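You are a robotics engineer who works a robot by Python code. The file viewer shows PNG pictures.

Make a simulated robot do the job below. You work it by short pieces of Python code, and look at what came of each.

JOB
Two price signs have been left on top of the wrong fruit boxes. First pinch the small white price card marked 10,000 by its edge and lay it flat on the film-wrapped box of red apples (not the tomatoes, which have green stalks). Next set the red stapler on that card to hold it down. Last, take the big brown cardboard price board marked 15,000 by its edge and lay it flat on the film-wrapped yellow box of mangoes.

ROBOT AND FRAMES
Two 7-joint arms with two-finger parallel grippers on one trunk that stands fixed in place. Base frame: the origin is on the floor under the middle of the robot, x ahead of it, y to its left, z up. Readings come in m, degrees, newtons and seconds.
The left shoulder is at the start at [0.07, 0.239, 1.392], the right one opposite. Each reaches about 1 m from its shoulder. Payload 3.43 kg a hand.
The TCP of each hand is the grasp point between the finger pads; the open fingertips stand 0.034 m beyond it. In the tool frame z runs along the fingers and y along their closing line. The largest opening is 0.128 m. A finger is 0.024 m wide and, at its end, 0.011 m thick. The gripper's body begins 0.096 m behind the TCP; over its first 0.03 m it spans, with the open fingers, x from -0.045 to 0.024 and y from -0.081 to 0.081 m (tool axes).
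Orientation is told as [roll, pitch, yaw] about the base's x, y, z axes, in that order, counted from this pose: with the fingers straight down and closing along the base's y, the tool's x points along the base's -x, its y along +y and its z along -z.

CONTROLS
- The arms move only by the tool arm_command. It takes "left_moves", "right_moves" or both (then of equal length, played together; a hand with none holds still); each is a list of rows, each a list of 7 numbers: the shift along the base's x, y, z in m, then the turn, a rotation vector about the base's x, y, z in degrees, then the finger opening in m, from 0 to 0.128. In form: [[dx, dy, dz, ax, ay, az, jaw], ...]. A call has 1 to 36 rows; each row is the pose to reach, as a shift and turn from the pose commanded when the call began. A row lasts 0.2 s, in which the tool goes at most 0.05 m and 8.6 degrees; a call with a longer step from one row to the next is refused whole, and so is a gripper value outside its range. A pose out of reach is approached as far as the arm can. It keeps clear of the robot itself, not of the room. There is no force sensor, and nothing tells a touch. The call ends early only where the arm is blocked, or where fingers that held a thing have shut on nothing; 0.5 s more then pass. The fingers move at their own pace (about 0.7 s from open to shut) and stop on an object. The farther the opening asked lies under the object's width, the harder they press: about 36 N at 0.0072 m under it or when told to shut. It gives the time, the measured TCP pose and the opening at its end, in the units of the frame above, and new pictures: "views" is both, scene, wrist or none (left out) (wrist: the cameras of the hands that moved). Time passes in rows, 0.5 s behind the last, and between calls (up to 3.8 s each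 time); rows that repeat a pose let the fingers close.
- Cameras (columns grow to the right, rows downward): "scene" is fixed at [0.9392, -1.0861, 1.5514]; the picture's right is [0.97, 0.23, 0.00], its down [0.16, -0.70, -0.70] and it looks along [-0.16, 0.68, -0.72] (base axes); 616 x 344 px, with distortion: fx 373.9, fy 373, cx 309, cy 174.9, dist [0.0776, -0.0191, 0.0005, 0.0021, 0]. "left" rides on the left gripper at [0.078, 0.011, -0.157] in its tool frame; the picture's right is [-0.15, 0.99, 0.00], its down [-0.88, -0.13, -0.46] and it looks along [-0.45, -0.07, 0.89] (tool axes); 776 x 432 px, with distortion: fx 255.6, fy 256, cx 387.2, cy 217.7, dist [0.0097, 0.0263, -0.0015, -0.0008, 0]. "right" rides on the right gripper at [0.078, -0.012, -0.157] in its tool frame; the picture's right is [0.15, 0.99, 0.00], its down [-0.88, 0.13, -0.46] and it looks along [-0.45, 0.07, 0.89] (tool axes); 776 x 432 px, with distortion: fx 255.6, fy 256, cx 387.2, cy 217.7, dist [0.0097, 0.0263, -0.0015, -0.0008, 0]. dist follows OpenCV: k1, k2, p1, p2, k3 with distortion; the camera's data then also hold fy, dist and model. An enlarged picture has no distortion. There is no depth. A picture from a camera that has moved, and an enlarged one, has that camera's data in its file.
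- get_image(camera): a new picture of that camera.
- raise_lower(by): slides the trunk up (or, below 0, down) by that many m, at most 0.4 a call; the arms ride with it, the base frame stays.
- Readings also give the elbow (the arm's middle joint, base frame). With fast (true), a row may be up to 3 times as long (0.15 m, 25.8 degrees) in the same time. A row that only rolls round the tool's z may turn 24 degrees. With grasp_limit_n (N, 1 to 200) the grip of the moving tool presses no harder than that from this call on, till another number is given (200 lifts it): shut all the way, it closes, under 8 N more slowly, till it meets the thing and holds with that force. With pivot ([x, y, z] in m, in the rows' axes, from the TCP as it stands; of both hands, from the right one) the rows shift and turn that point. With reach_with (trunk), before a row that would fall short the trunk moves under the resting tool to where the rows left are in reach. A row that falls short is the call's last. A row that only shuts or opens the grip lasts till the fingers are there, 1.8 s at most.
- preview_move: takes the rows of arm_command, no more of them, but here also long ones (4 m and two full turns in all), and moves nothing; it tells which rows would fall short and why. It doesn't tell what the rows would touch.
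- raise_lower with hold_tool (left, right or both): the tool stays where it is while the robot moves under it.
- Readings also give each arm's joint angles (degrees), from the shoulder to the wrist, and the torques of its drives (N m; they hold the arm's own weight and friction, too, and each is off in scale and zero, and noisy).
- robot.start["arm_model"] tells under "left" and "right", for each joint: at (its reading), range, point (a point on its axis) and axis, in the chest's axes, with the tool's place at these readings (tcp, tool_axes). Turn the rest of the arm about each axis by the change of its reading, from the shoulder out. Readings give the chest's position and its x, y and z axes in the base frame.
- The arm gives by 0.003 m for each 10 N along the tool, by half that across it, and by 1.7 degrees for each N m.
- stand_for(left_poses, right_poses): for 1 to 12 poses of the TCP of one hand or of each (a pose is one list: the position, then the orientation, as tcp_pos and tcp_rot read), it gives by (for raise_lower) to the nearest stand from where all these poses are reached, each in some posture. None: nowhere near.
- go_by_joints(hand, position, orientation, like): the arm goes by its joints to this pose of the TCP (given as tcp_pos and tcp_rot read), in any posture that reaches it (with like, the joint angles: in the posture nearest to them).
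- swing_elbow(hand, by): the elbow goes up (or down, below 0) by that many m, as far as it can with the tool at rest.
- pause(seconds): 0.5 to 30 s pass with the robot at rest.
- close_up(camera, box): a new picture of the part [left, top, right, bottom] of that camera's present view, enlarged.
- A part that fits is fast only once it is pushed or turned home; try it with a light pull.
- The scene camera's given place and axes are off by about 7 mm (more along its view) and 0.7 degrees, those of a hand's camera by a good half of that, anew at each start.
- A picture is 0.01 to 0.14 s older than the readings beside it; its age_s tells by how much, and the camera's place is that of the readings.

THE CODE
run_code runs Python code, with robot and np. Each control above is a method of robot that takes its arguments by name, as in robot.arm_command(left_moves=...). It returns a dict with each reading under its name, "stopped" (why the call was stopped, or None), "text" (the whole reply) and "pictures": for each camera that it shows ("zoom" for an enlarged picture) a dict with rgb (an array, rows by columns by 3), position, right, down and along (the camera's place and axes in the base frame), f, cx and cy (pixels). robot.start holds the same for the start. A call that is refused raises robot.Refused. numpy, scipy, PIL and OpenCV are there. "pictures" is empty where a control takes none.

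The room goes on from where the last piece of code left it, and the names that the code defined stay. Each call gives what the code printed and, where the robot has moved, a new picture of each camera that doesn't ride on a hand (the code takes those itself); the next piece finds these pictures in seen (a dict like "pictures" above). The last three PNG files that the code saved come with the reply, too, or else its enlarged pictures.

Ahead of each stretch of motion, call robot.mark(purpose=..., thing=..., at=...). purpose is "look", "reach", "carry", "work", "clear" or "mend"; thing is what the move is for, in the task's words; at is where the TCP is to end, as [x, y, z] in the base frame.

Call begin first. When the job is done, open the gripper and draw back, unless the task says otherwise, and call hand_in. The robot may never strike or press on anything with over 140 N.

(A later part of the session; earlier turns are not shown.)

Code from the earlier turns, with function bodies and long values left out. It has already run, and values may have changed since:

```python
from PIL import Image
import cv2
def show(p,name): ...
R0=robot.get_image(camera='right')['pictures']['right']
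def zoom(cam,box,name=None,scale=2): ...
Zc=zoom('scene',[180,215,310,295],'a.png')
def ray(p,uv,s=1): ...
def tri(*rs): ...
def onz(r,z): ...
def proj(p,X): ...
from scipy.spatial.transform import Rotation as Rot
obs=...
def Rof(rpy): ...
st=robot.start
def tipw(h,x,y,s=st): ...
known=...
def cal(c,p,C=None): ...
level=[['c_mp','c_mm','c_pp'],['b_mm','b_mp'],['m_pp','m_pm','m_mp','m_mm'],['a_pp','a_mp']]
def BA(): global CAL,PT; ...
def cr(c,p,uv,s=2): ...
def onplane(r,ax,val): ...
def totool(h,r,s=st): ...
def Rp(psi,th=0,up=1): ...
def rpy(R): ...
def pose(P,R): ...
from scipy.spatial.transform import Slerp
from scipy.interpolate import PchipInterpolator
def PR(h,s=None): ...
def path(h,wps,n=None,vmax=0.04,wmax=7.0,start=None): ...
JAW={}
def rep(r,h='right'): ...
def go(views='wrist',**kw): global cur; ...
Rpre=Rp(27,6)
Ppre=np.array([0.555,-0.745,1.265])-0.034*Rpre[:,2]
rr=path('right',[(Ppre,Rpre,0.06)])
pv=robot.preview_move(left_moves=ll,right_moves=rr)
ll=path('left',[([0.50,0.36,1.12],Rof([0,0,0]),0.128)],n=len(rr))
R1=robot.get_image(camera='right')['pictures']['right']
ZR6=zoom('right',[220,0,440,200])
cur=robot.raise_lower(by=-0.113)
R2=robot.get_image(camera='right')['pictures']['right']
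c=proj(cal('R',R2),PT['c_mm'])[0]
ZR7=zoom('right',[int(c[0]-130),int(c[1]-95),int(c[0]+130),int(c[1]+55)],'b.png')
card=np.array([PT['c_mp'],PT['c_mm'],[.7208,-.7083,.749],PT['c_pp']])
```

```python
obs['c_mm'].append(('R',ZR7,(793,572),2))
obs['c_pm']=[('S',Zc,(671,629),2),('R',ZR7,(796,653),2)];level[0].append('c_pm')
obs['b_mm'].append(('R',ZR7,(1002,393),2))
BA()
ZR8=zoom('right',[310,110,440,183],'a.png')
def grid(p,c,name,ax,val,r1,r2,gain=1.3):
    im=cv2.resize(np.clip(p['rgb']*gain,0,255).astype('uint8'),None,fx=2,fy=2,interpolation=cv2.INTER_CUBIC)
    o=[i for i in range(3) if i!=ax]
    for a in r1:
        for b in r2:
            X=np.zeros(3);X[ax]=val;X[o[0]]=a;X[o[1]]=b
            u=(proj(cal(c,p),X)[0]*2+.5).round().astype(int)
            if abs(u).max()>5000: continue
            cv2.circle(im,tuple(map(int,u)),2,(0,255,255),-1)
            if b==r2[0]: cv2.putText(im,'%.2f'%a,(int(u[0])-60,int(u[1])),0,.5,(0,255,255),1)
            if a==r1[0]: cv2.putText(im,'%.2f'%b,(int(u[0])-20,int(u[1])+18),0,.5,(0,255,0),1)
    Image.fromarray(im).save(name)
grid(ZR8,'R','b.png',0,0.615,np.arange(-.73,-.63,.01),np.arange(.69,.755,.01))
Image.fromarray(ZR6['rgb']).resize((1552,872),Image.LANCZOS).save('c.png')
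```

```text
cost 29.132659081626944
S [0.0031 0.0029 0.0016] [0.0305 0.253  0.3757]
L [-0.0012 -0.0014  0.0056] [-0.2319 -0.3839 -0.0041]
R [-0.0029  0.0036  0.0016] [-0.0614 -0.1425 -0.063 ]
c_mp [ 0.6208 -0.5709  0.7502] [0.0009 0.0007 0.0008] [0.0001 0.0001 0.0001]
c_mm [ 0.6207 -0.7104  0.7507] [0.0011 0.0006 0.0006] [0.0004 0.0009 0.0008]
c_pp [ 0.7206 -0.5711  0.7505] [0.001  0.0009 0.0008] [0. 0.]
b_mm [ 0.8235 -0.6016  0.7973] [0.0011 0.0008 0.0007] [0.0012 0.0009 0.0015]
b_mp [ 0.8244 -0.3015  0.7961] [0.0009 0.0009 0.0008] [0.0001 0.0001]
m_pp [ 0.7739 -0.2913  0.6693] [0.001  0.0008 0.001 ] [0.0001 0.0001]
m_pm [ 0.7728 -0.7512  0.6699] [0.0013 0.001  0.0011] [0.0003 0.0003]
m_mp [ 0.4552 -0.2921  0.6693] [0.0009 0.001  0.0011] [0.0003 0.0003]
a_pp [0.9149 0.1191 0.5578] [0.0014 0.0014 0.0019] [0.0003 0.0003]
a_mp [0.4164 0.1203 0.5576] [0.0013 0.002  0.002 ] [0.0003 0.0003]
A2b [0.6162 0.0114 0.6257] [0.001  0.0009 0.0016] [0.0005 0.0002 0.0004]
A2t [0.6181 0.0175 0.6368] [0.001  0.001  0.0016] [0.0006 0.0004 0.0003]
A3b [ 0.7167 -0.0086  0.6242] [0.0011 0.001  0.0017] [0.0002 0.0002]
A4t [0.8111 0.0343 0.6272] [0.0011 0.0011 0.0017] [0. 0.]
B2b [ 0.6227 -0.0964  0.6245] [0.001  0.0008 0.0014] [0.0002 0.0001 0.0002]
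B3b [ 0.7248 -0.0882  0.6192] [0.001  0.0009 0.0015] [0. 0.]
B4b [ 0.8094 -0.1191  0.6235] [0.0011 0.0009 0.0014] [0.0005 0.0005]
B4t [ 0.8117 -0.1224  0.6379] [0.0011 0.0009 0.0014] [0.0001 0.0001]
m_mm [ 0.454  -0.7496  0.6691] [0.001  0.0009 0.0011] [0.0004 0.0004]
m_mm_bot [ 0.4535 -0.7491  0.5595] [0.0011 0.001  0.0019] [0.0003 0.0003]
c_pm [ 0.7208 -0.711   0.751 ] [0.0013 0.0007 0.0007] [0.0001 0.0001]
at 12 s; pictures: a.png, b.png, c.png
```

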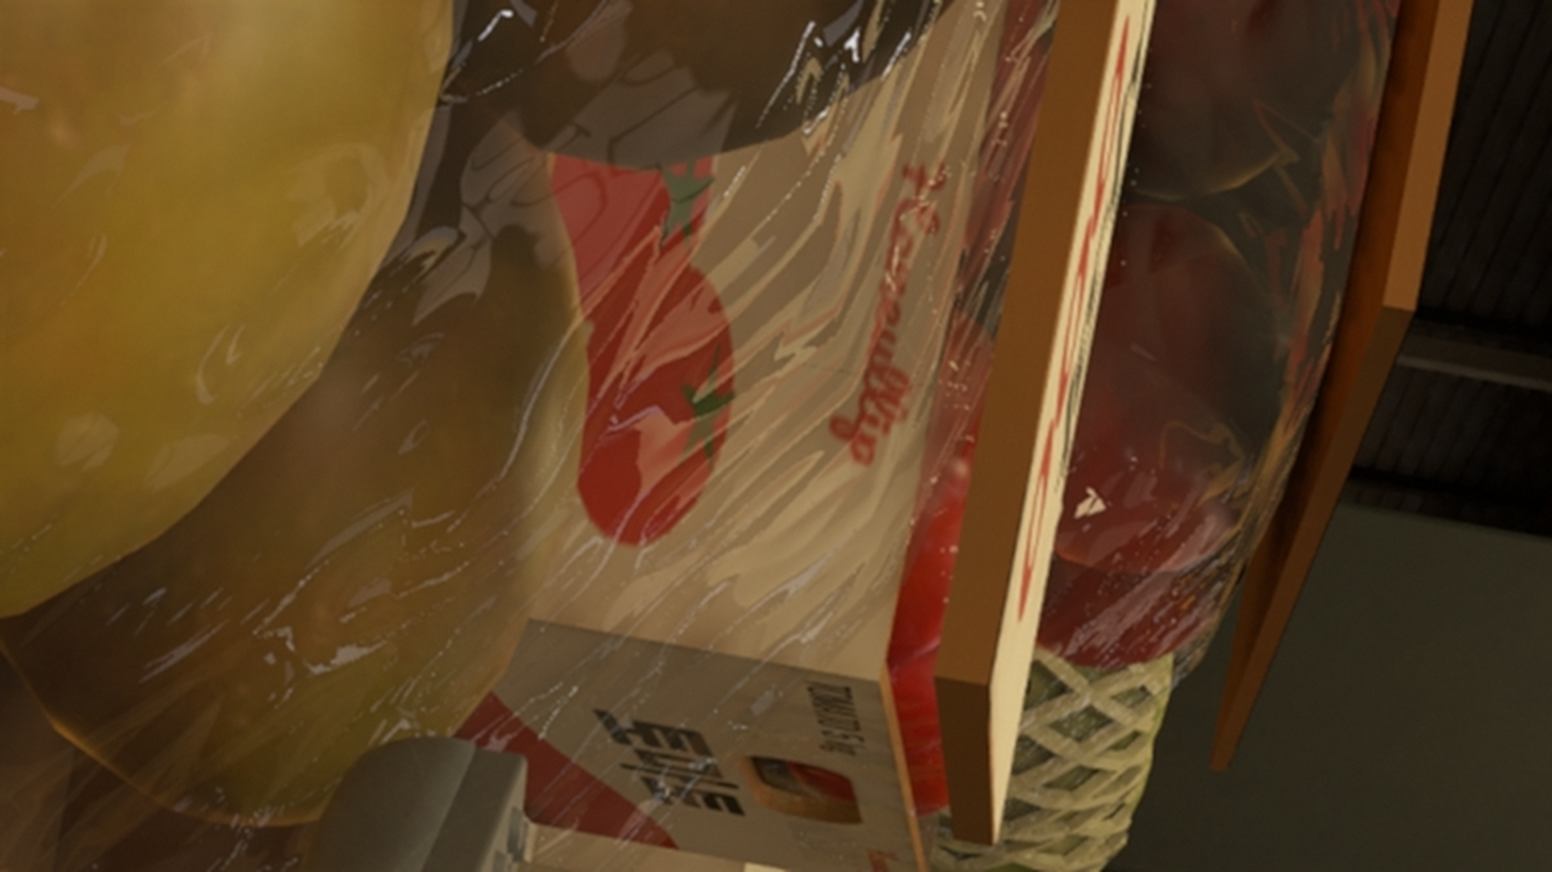

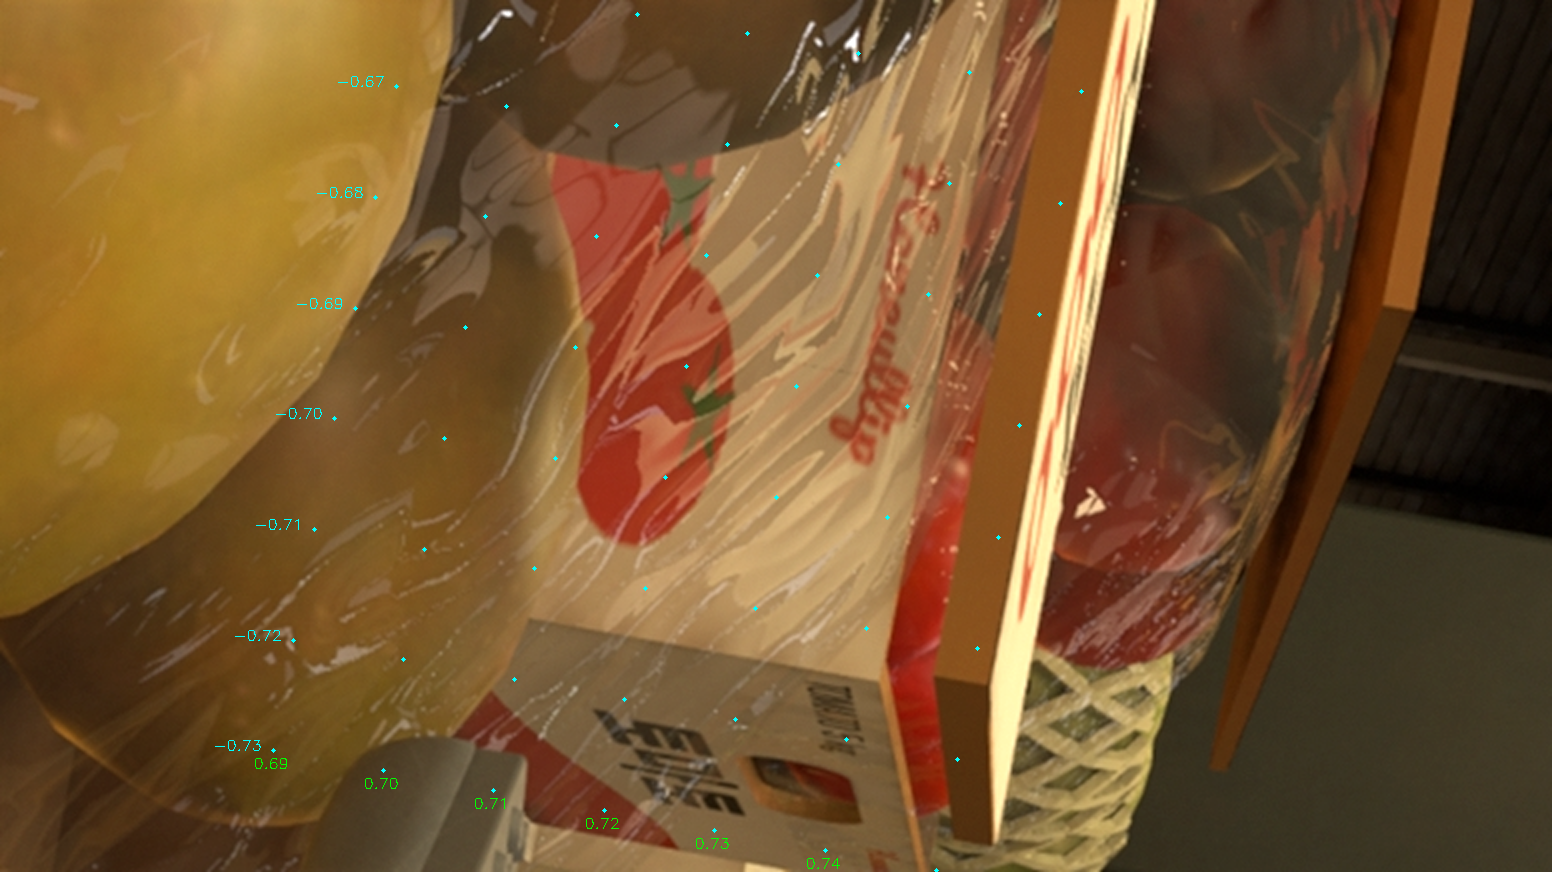

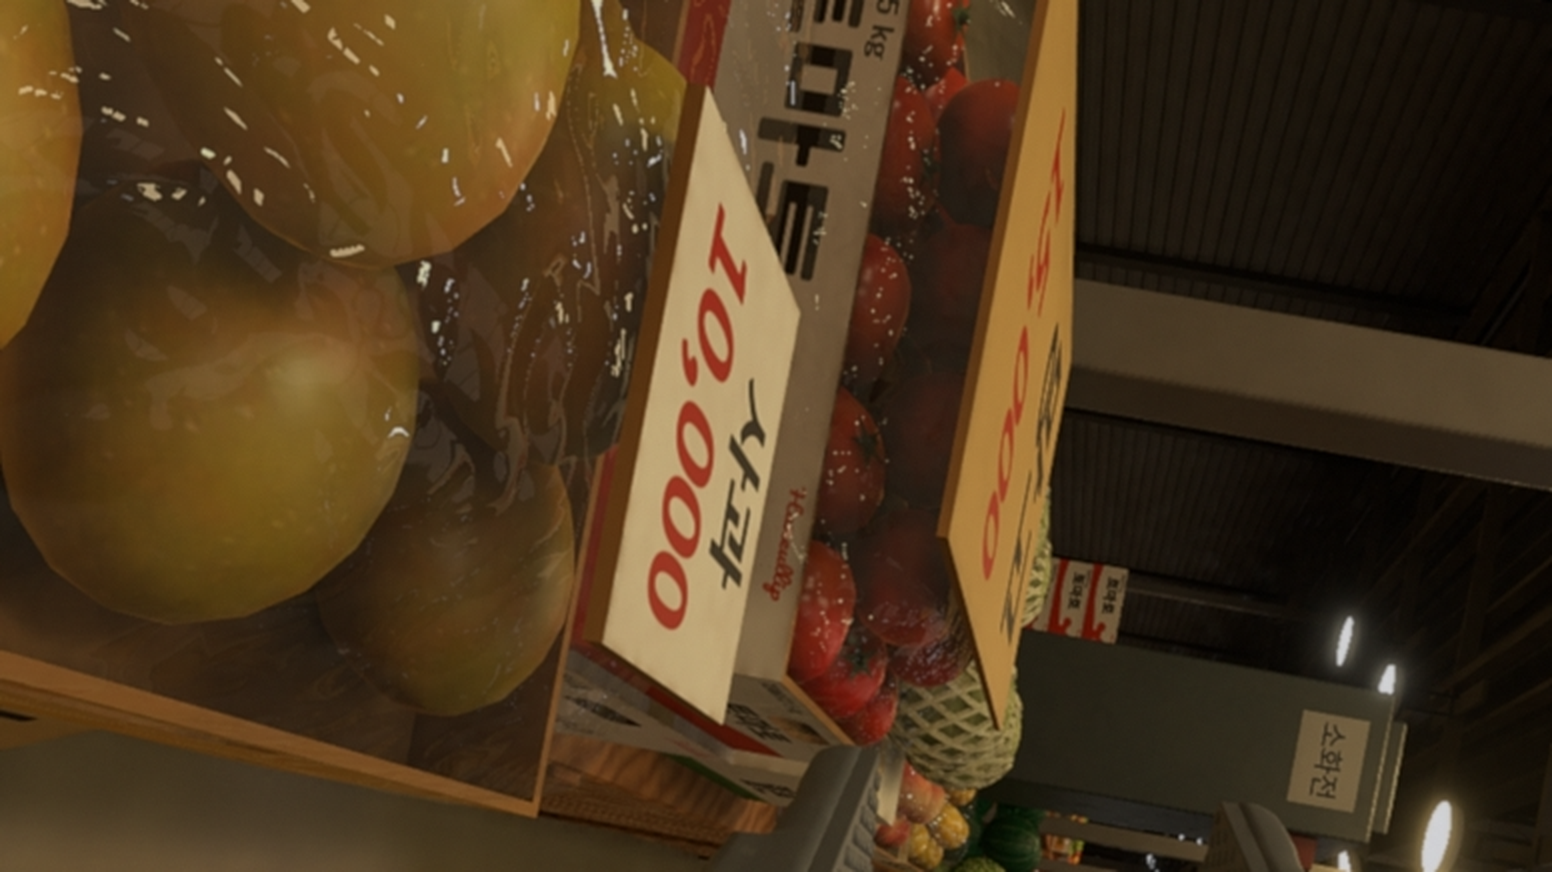

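```python
def T(tip,psi,th,j):
    R=Rp(psi,th);return (np.array(tip,float)-0.034*R[:,2],R,j)
rr=path('right',[T([0.614,-0.725,0.7535],35,2,0.02)],vmax=0.025)
print(len(rr),robot.preview_move(right_moves=rr)['text'])
print(robot.preview_move(right_moves=path('right',[T([0.614,-0.725,0.7535],35,2,0.02),T([0.65,-0.70,0.7535],35,2,0.02)]))['text'])
robot.mark(purpose='reach',thing='small white price card marked 10,000',at=[0.62,-0.72,0.754])
r=go(right_moves=rr)
ZR9=zoom('right',[320,125,470,209],'a.png');s9=cur
card=np.array([PT[k] for k in ('c_mp','c_mm','c_pm','c_pp')])
print(proj(cal('R',ZR9),card)*2+.5)
j=cur['right_opening']/2
print(proj(cal('R',ZR9),[tipw('right',.012,-j,cur),tipw('right',.012,j,cur)])*2+.5)
Zc2=zoom('scene',[160,235,280,315],'b.png')
```

```text
4 every row is in reach
every row is in reach
t 14.3 stopped None
right_tcp_pos [0.5871, -0.7434, 0.7532]
right_tcp_rot [88.2, 0.0, -55.3]
right_opening 0.0197
right_joint angles [23.6, 61.1, 22.8, 49.6, 123.2, -82.1, 13.6]
right_joint torques [7.86, 31.27, 7.87, 9.81, 0.93, 0.29, -0.04]
right_elbow [0.1734, -0.6163, 0.7114]
chest [0.0019, -0.0012, 0.8783]
tip [ 0.615  -0.7241  0.7521] yaw 34.7 pitch 1.8 roll 0.0
[[ 941.4946 -987.121 ]
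 [ 727.3989  539.891 ]
 [ 672.8884  786.7538]
 [ 826.7212 -302.2747]]
[[621.696  525.3526]
 [878.7743 562.0992]]
at 14 s; pictures: scene, a.png, b.png
```

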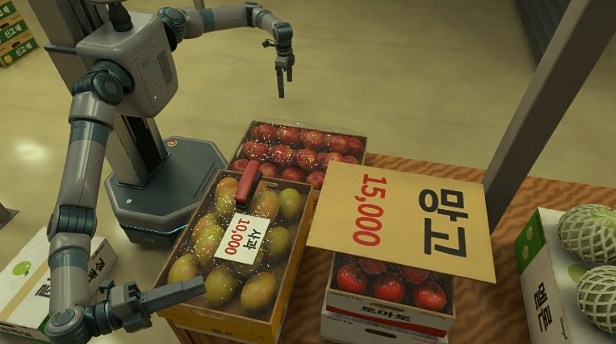

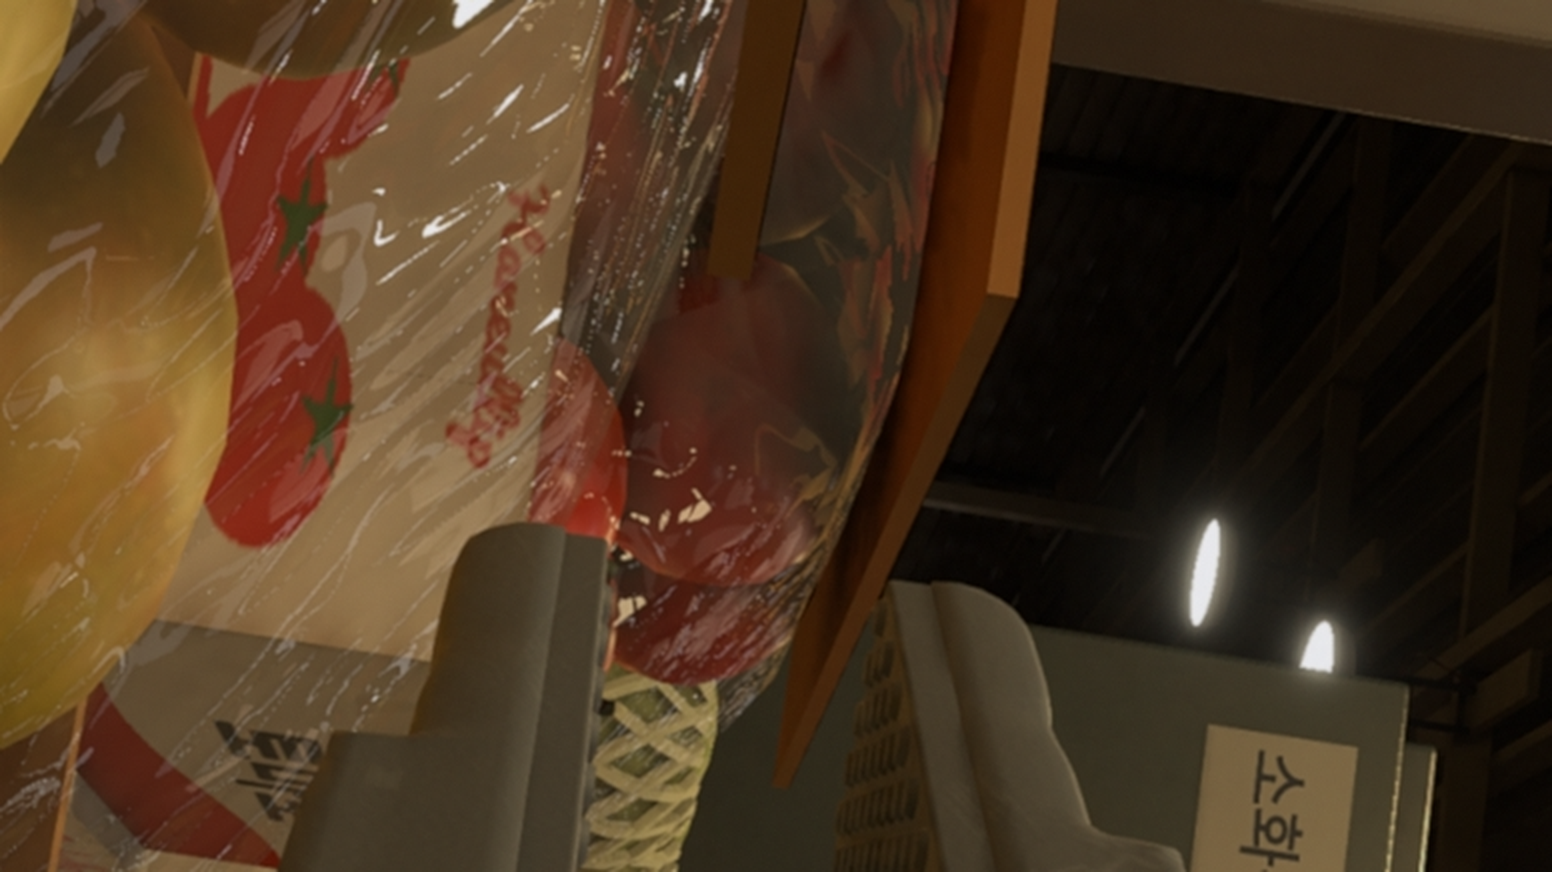

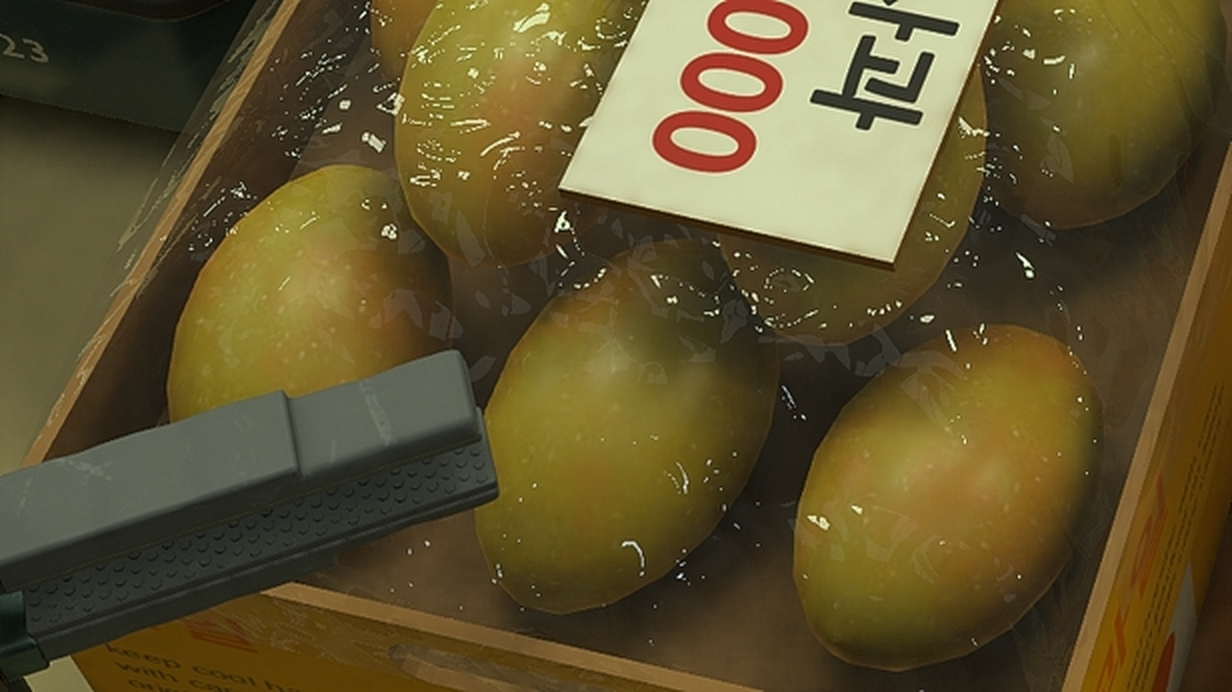

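```python
Z1b=zoom('scene',[130,110,380,344],'a.png')
Zc3=zoom('scene',[180,195,310,275],'b.png')
Zs2=zoom('scene',[195,145,315,215],'c.png')
```

```text
at 14 s; pictures: a.png, b.png, c.png
```

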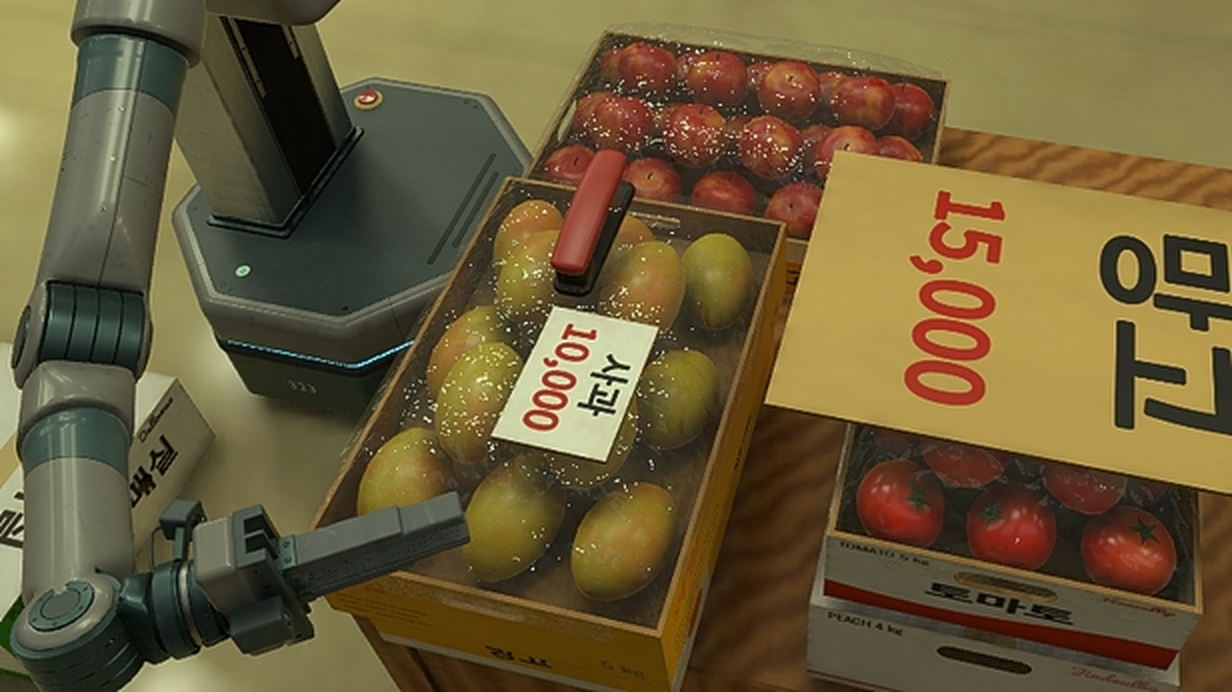

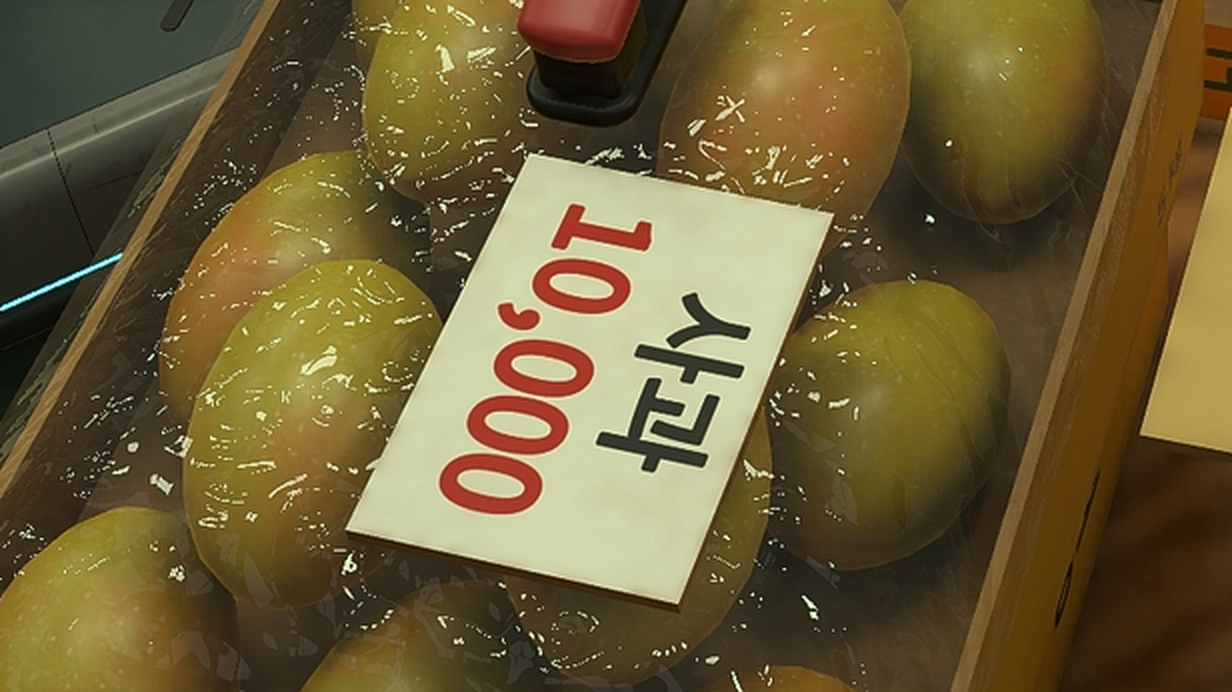

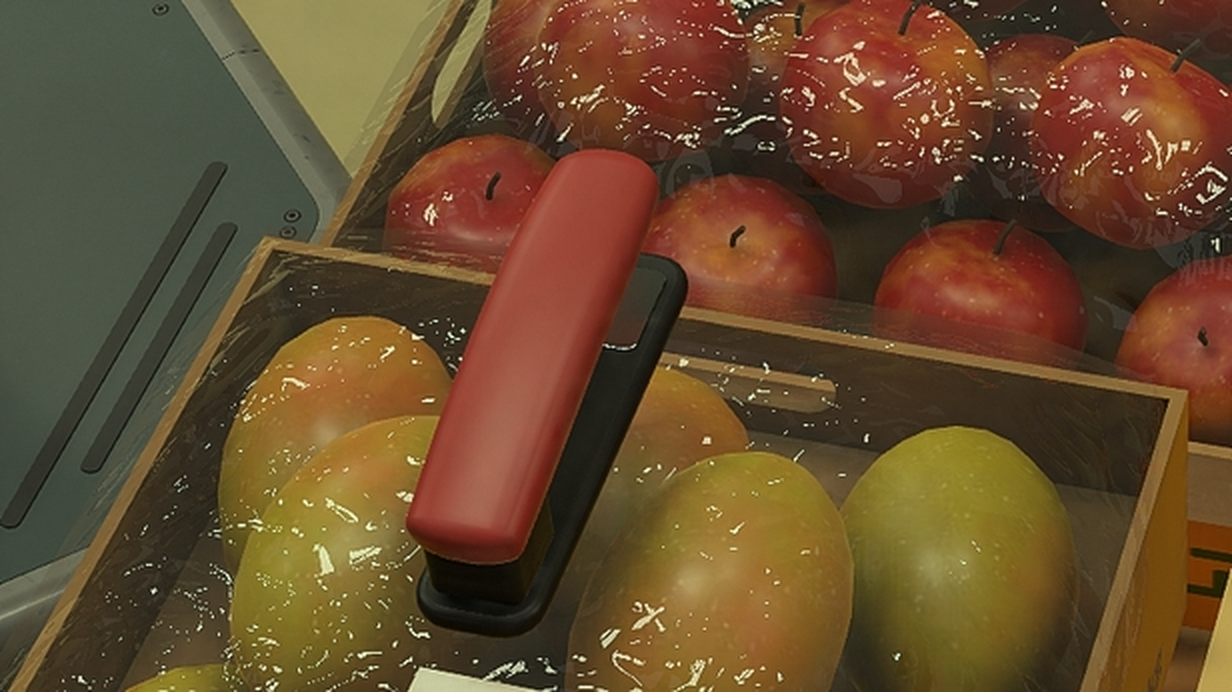

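```python
card=np.array([onz(cr('S',Zc3,uv),0.7505) for uv in [(527,154),(345,529),(679,603),(833,214)]]);print(card,card.mean(0))
print(tri(cr('S',Zc3,(345,529)),cr('R',ZR9,(800,0))),tri(cr('S',Zc3,(679,603)),cr('R',ZR9,(751,280))))
R3=robot.get_image(camera='right')['pictures']['right'];show(R3,'a.png');print(cal('R',R3)['position'])
ZR10=zoom('right',[260,0,560,170],'b.png')
grid(ZR9,'R','c.png',0,0.65,np.arange(-.73,-.63,.01),np.arange(.69,.755,.01),gain=1.8)
```

```text
[[ 0.6058 -0.5135  0.7505]
 [ 0.6035 -0.6522  0.7505]
 [ 0.7034 -0.6539  0.7505]
 [ 0.7058 -0.5149  0.7505]] [ 0.6546 -0.5836  0.7505]
(array([ 0.61  , -0.6623,  0.7544]), array([0.0077, 0.0077])) (array([ 0.7037, -0.6545,  0.7513]), array([0.0001, 0.0001]))
[ 0.4139 -0.7726  0.7454]
at 14 s; pictures: a.png, b.png, c.png
```

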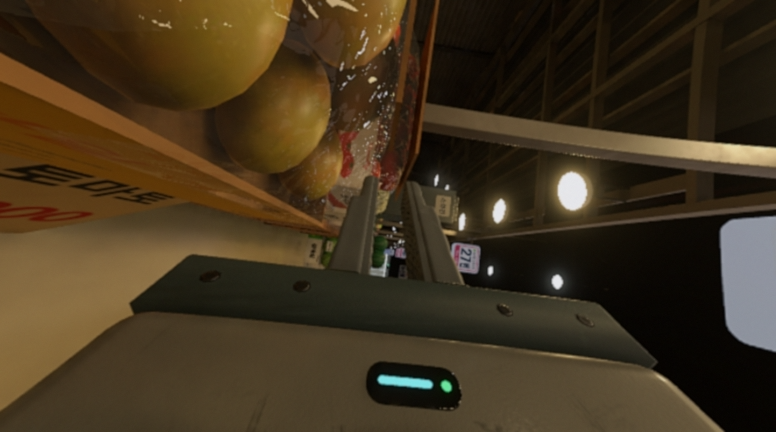

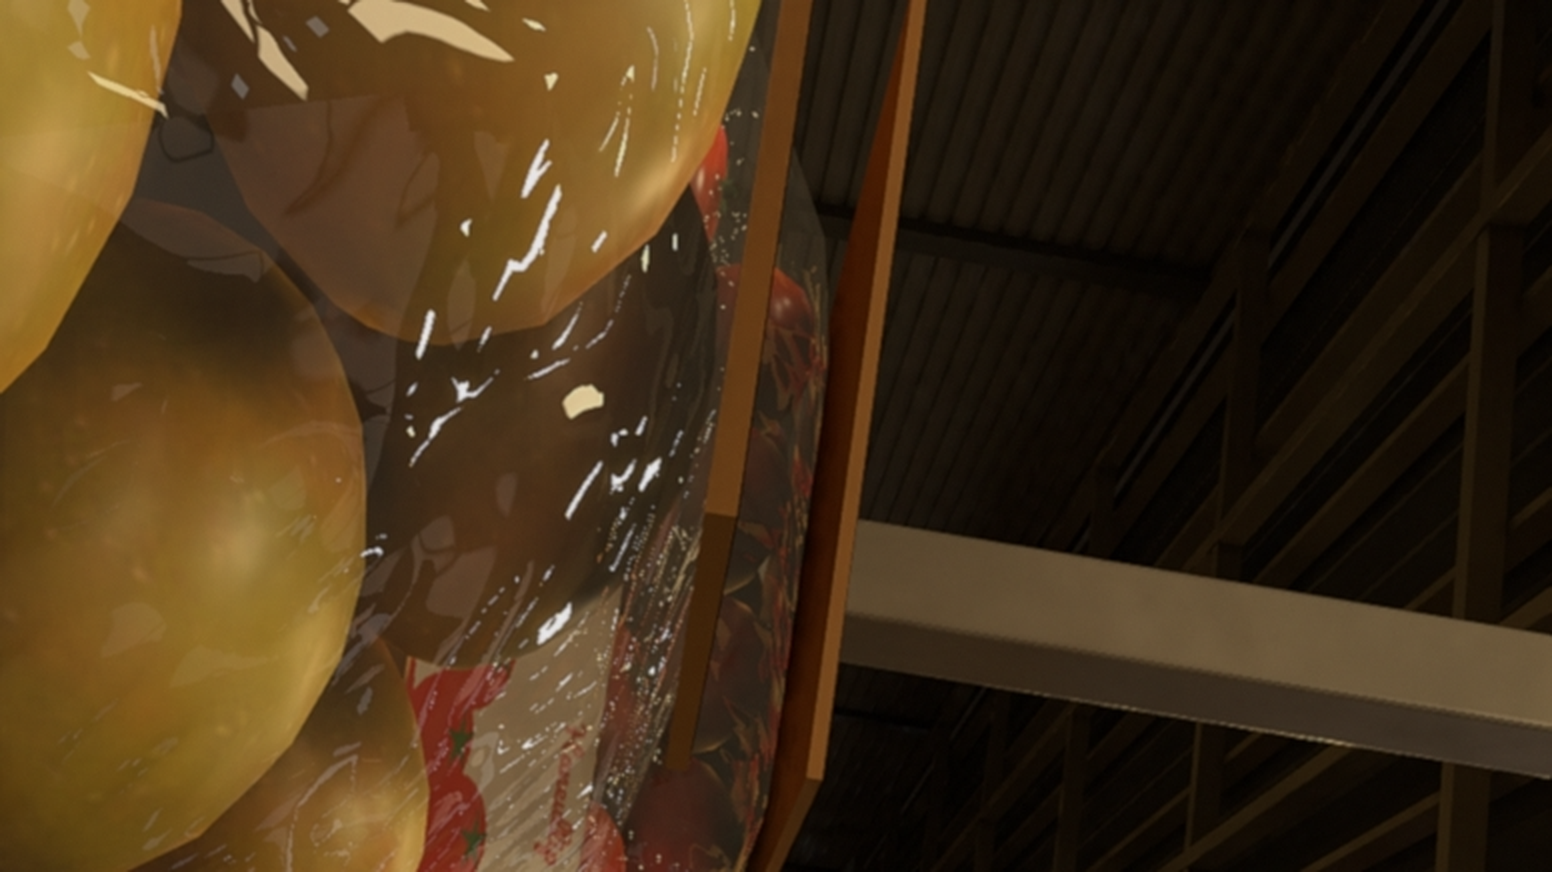

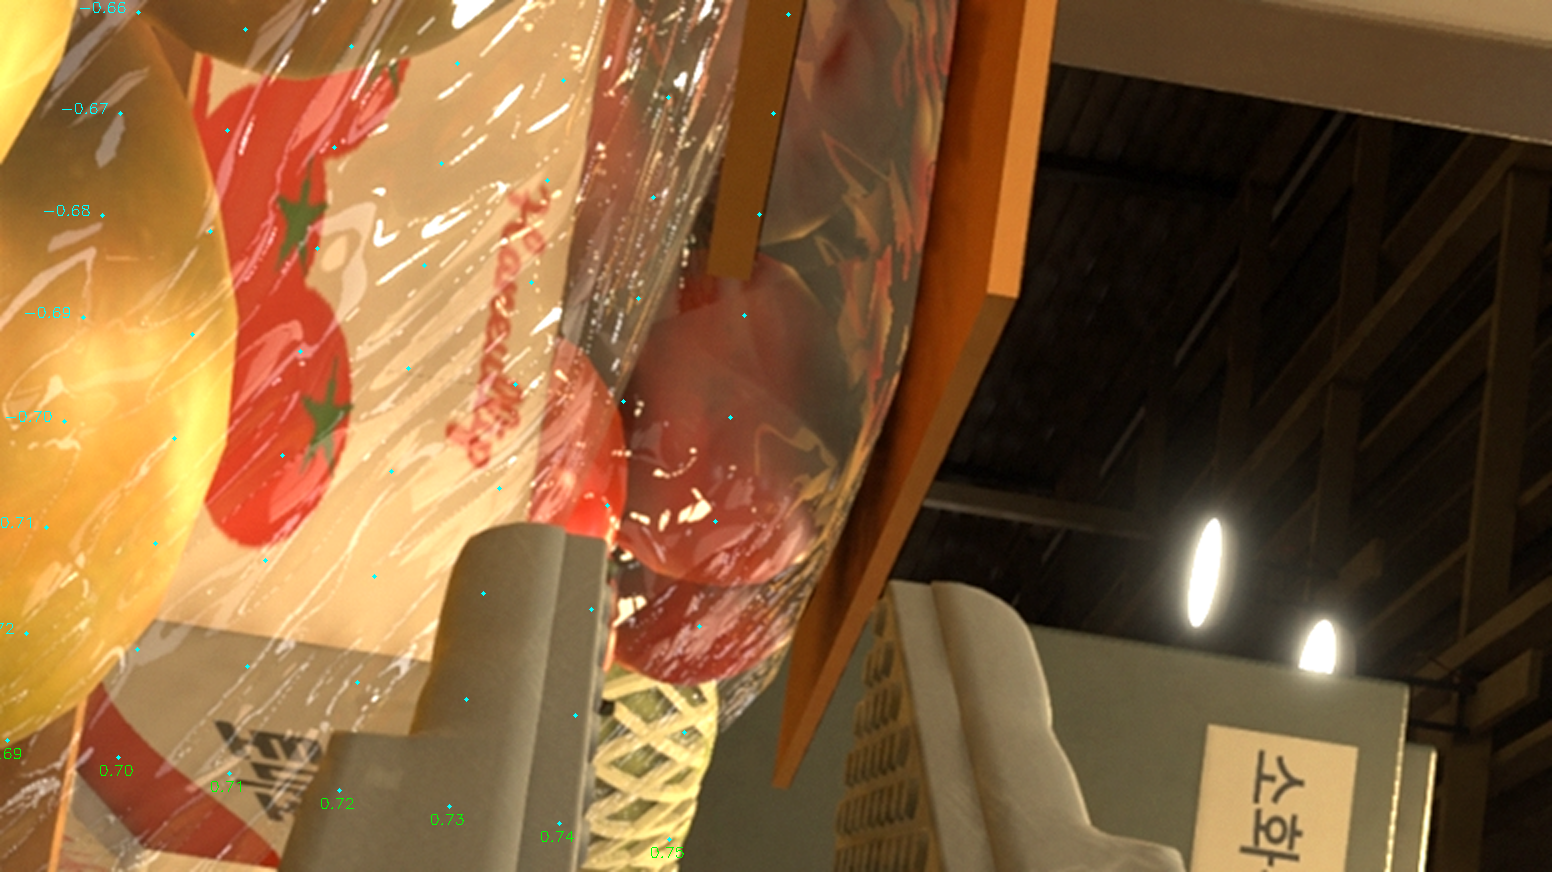

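```python
print(tri(cr('S',Zc3,(345,529)),cr('R',ZR10,(736,517))),tri(cr('S',Zc3,(679,603)),cr('R',ZR10,(690,771))), onplane(cr('R',ZR10,(706,513)),0,0.6037))
def dome(x,y,x0,x1,y0,y1,rim,top):
    dx=np.minimum(x-x0,x1-x);dy=np.minimum(y-y0,y1-y);d=np.minimum(dx,dy)
    return np.where(d>-0.003,rim+(top-rim)*np.interp(d,[0,.02,.04,.06,.075],[.25,.62,.85,.97,1]),0)
OB={'stapler':(.594,.635,-.497,-.345,.803)}
def hf(x,y):
    h=np.maximum(dome(x,y,.454,.774,-.751,-.291,.669,.746),dome(x,y,.416,.915,-.221,.12,.558,.638))
    h=np.maximum(h,dome(x,y,.888,1.178,-.66,-.24,.7185,.792))
    for x0,x1,y0,y1,z in OB.values(): h=np.maximum(h,np.where((x>x0)&(x<x1)&(y>y0)&(y<y1),z,0))
    return h
def boxpts(x0,x1,y0,y1,z0,z1,n=4): return np.array(np.meshgrid(np.linspace(x0,x1,n),np.linspace(y0,y1,n),np.linspace(z0,z1,n))).reshape(3,-1).T
def parts(j):
    return {'tip':np.r_[boxpts(-.012,.012,j/2,j/2+.012,0,.034),boxpts(-.012,.012,-j/2,-j/2-.012,0,.034)],
            'fing':np.r_[boxpts(-.012,.012,j/2,j/2+.019,-.096,0),boxpts(-.012,.012,-j/2,-j/2-.019,-.096,0)],
            'body':np.r_[boxpts(-.026,.026,-.075,.075,-.15,-.092),boxpts(-.047,0,-.03,.03,-.15,-.10)],
            'cam':boxpts(.06,.10,-.035,.01,-.2,-.15),'wrist':boxpts(-.05,.05,-.055,.055,-.29,-.15)}
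def clear(P,R,j):
    o={}
    for k,v in parts(j).items():
        W=P+v@R.T;o[k]=round(float((W[:,2]-hf(W[:,0],W[:,1])).min()),3)
    return o
def check(rows,h='right'):
    P0,R0_=PR(h)
    for w in rows:
        P=P0+w[:3];R=Rot.from_rotvec(w[3:6],degrees=True).as_matrix()@R0_
        print((P+.034*R[:,2]).round(3),round(w[6],3),clear(P,R,w[6]))
    print(robot.preview_move(**{h+'_moves':rows})['text'])
rr=path('right',[T([0.622,-0.70,0.795],29,20,0.035),T([0.645,-0.60,0.825],11,60,0.09),T([0.6555,-0.535,0.785],-0.95,90,0.122)])
check(rr)
```

```text
(array([ 0.6042, -0.6532,  0.7513]), array([0.0005, 0.0005])) (array([ 0.7038, -0.6545,  0.7517]), array([0.0001, 0.0001])) [ 0.6037 -0.6541  0.7463]
[ 0.616 -0.721  0.762] 0.023 {'tip': 0.004, 'fing': 0.017, 'body': 0.698, 'cam': 0.743, 'wrist': 0.723}
[ 0.619 -0.712  0.779] 0.028 {'tip': 0.016, 'fing': 0.03, 'body': 0.141, 'cam': 0.782, 'wrist': 0.762}
[ 0.621 -0.703  0.792] 0.033 {'tip': 0.024, 'fing': 0.037, 'body': 0.072, 'cam': 0.816, 'wrist': 0.206}
[ 0.624 -0.692  0.801] 0.041 {'tip': 0.027, 'fing': 0.04, 'body': 0.073, 'cam': 0.198, 'wrist': 0.198}
[ 0.628 -0.677  0.808] 0.05 {'tip': 0.031, 'fing': 0.044, 'body': 0.084, 'cam': 0.206, 'wrist': 0.167}
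[ 0.632 -0.661  0.815] 0.058 {'tip': 0.036, 'fing': 0.051, 'body': 0.097, 'cam': 0.211, 'wrist': 0.183}
[ 0.636 -0.644  0.82 ] 0.067 {'tip': 0.041, 'fing': 0.059, 'body': 0.113, 'cam': 0.214, 'wrist': 0.185}
[ 0.64  -0.626  0.824] 0.076 {'tip': 0.046, 'fing': 0.067, 'body': 0.127, 'cam': 0.218, 'wrist': 0.198}
[ 0.643 -0.61   0.826] 0.084 {'tip': 0.049, 'fing': 0.073, 'body': 0.143, 'cam': 0.221, 'wrist': 0.205}
[ 0.646 -0.595  0.824] 0.092 {'tip': 0.051, 'fing': 0.078, 'body': 0.155, 'cam': 0.226, 'wrist': 0.216}
[ 0.648 -0.581  0.82 ] 0.099 {'tip': 0.051, 'fing': 0.08, 'body': 0.163, 'cam': 0.233, 'wrist': 0.224}
[ 0.65  -0.567  0.812] 0.106 {'tip': 0.049, 'fing': 0.08, 'body': 0.168, 'cam': 0.191, 'wrist': 0.229}
[ 0.652 -0.553  0.803] 0.113 {'tip': 0.046, 'fing': 0.078, 'body': 0.169, 'cam': 0.179, 'wrist': 0.229}
[ 0.655 -0.54   0.79 ] 0.119 {'tip': 0.041, 'fing': 0.075, 'body': 0.167, 'cam': 0.17, 'wrist': 0.171}
[ 0.656 -0.535  0.785] 0.122 {'tip': 0.039, 'fing': 0.073, 'body': 0.165, 'cam': 0.166, 'wrist': 0.166}
every row is in reach
at 14 s; pictures: scene
```

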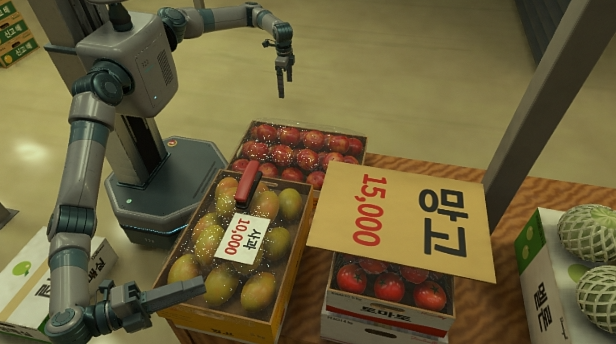

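```python
robot.mark(purpose='reach',thing='small white price card marked 10,000',at=[0.6555,-0.535,0.78])
r=go(right_moves=rr);show(r['pictures']['right'],'a.png')
ZR11=zoom('right',[260,80,540,290],'b.png');s11=cur
print(proj(cal('R',ZR11),card)*2+.5)
j=cur['right_opening']/2
print(proj(cal('R',ZR11),[tipw('right',.012,-j,cur),tipw('right',.012,j,cur)])*2+.5)
Zc4=zoom('scene',[180,185,310,265],'c.png')
print(proj(cal('S',Zc4),card)*2+.5)
print(proj(cal('S',Zc4),[tipw('right',x,y,cur) for y in (-j,j) for x in (-.012,.012)])*2+.5)
```

```text
t 18.1 stopped None
right_tcp_pos [0.6557, -0.5364, 0.8221]
right_tcp_rot [0.1, -0.1, -91.1]
right_opening 0.122
right_joint angles [95.8, 53.8, -68.5, 66.9, 82.3, -115.1, 103.1]
right_joint torques [16.19, -1.87, 11.59, 3.02, 0.18, 0.05, -0.08]
right_elbow [0.343, -0.5686, 0.9185]
chest [0.0025, -0.0003, 0.8783]
tip [ 0.6558 -0.5365  0.7881] yaw -46.1 pitch 89.9 roll -0.1
[[528.8585 263.2891]
 [497.0496 786.4028]
 [863.0107 828.9705]
 [994.7823 330.6958]]
[[ 432.8582  351.9867]
 [1083.6636  446.0168]]
[[526.8958 240.4396]
 [345.0635 615.0869]
 [678.7442 689.0108]
 [832.6057 300.3768]]
[[432.6841 242.3171]
 [463.9337 181.714 ]
 [823.4242 320.8312]
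 [848.7351 257.5936]]
at 18 s; pictures: scene, a.png, b.png, c.png
```

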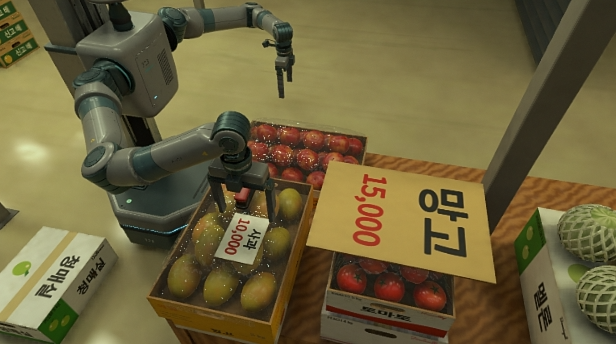

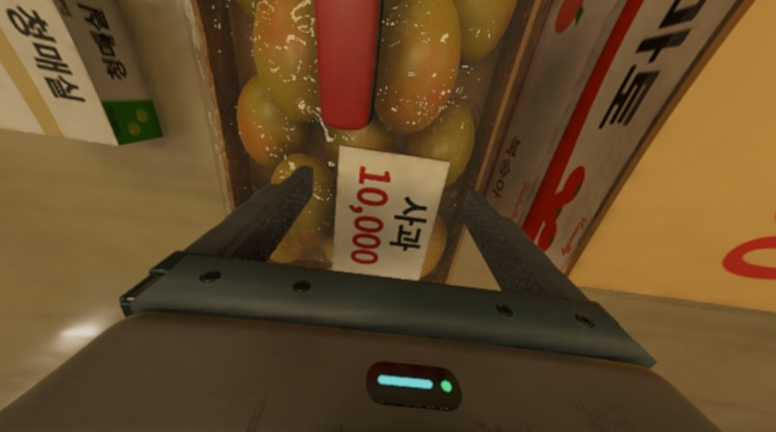

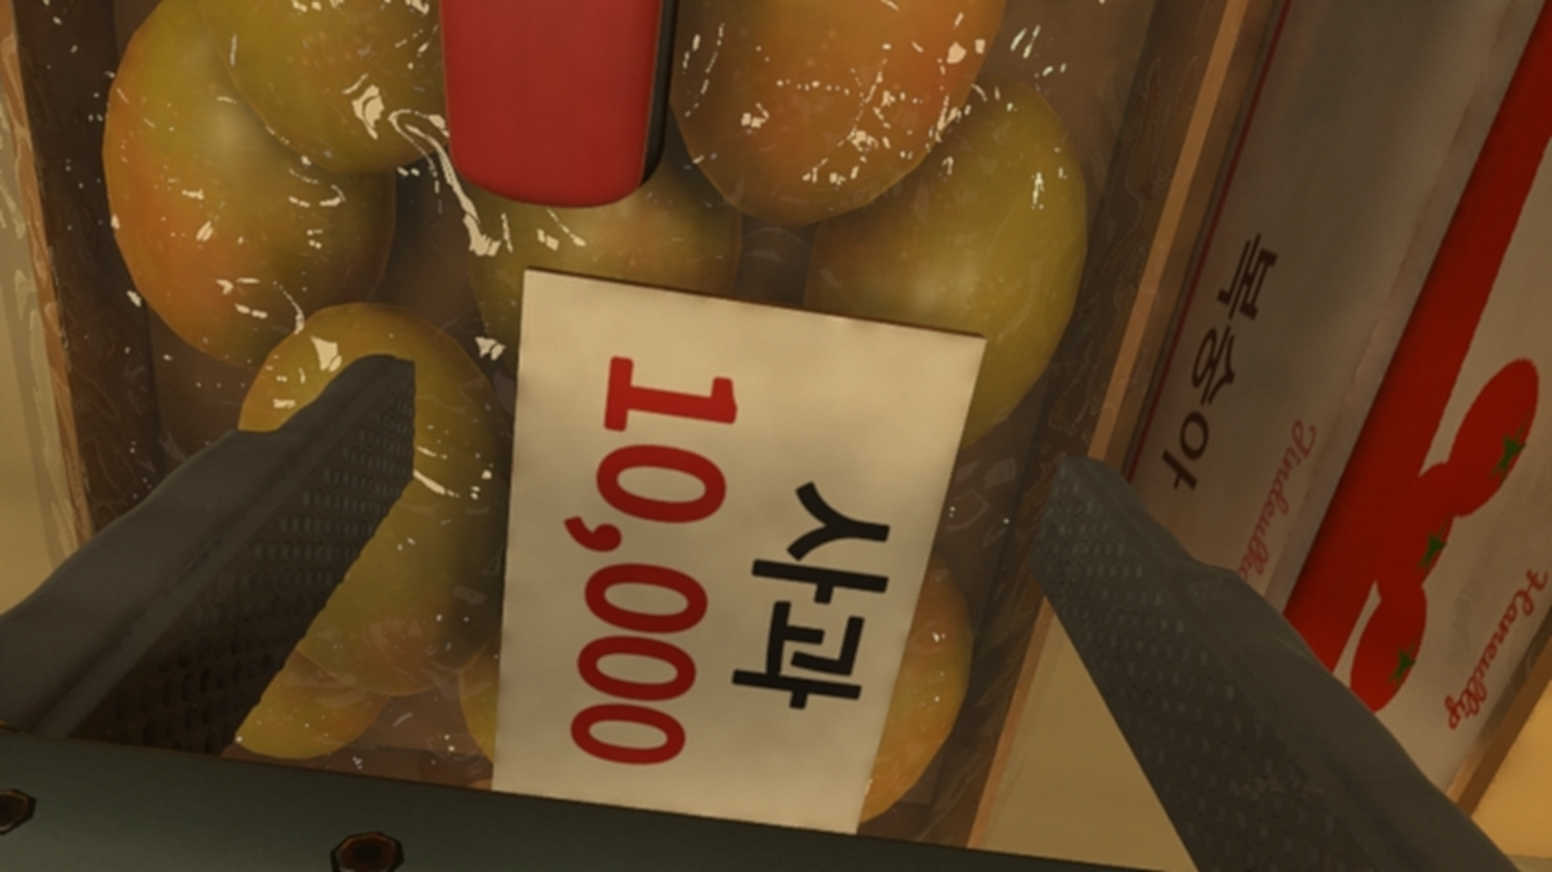

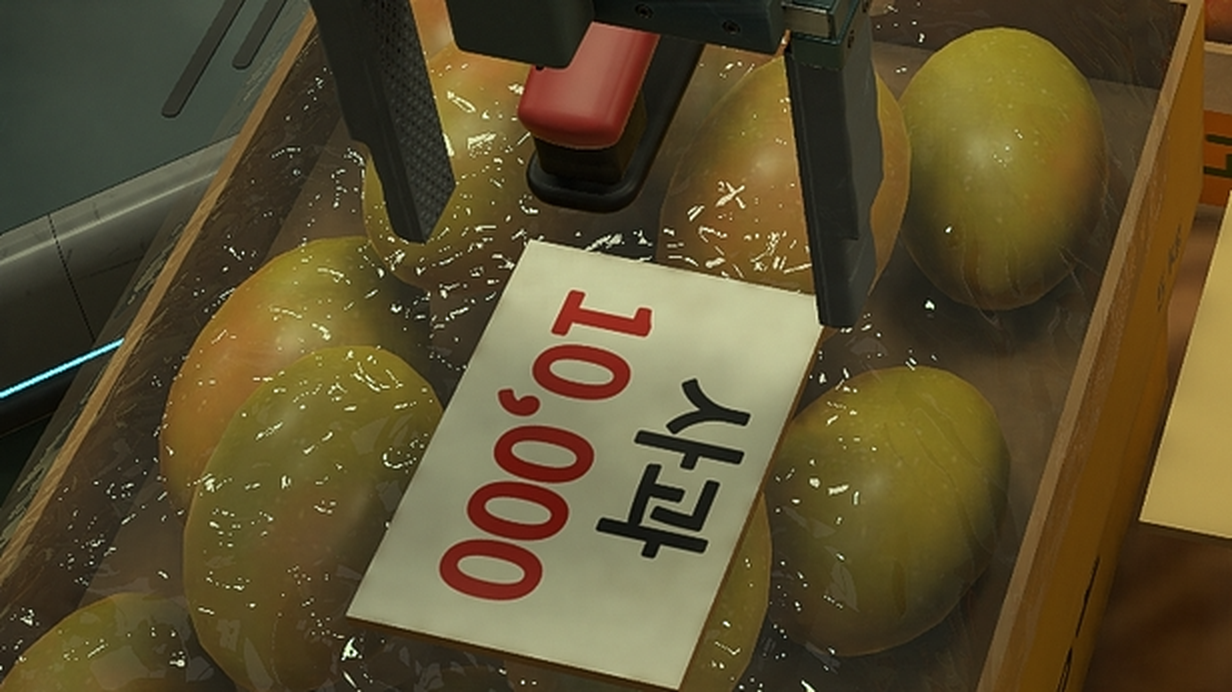

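```python
q=robot.get_image(camera='right');print(q['text'])
def camtool(p,s):
    P,R=PR('right',s);M=np.stack([p['right'],p['down'],p['along']],1)
    return R.T@(p['position']-P),R.T@M
cp,cM=camtool(R0,st);print(cp,cM)
def toolfrom(p):
    M=np.stack([p['right'],p['down'],p['along']],1);R=M@cM.T
    return p['position']-R@cp,R
for p,s in ((ZR9,s9),(ZR11,s11),(r['pictures']['right'],s11),(q['pictures']['right'],s11)):
    P,R=toolfrom(p);print(P,rpy(R),s['right_tcp_pos'],s['right_tcp_rot'])
for c,p,uv,s,X in known: print(c,uv,proj(cal(c,p),X)*2+.5)
print(tri(cr('S',Zc3,(527,154)),cr('R',ZR11,(525,270))),tri(cr('S',Zc3,(833,214)),cr('R',ZR11,(986,340))))
```

```text
taken
[ 0.0794 -0.0112 -0.1581] [[ 0.1486 -0.8812 -0.4488]
 [ 0.9889  0.1317  0.0688]
 [-0.0015 -0.4541  0.8909]]
[ 0.5871 -0.7445  0.7535] [ 88.0958   0.1468 -55.4685] [0.5871, -0.7434, 0.7532] [88.2, 0.0, -55.3]
[ 0.6527 -0.5392  0.8203] [ -0.0462  -0.2092 -91.1982] [0.6557, -0.5364, 0.8221] [0.1, -0.1, -91.1]
[ 0.6527 -0.5392  0.8203] [ -0.0462  -0.2092 -91.1982] [0.6557, -0.5364, 0.8221] [0.1, -0.1, -91.1]
[ 0.6527 -0.5392  0.8203] [ -0.0462  -0.2092 -91.1982] [0.6557, -0.5364, 0.8221] [0.1, -0.1, -91.1]
S (659, 353) [[656.7219 345.8396]]
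S (746, 362) [[745.5268 355.0959]]
S (806, 596) [[820.2306 592.8849]]
S (1090, 106) [[1094.7165  108.0164]]
S (1201, 124) [[1207.841   126.0057]]
L (486, 757) [[484.8025 754.3548]]
L (514, 866) [[518.7615 864.0918]]
L (1162, 660) [[1160.2569  659.0559]]
L (1161, 775) [[1159.3374  779.1013]]
R (243, 230) [[248.5075 231.4584]]
R (240, 408) [[246.0968 410.4055]]
R (1255, 380) [[1253.0631  376.6855]]
R (1205, 538) [[1200.3862  541.2876]]
(array([ 0.6058, -0.5145,  0.7518]), array([0.0005, 0.0005])) (array([ 0.7051, -0.5163,  0.7515]), array([0.0012, 0.0012]))
at 18 s; pictures: none, as the robot has not moved
```

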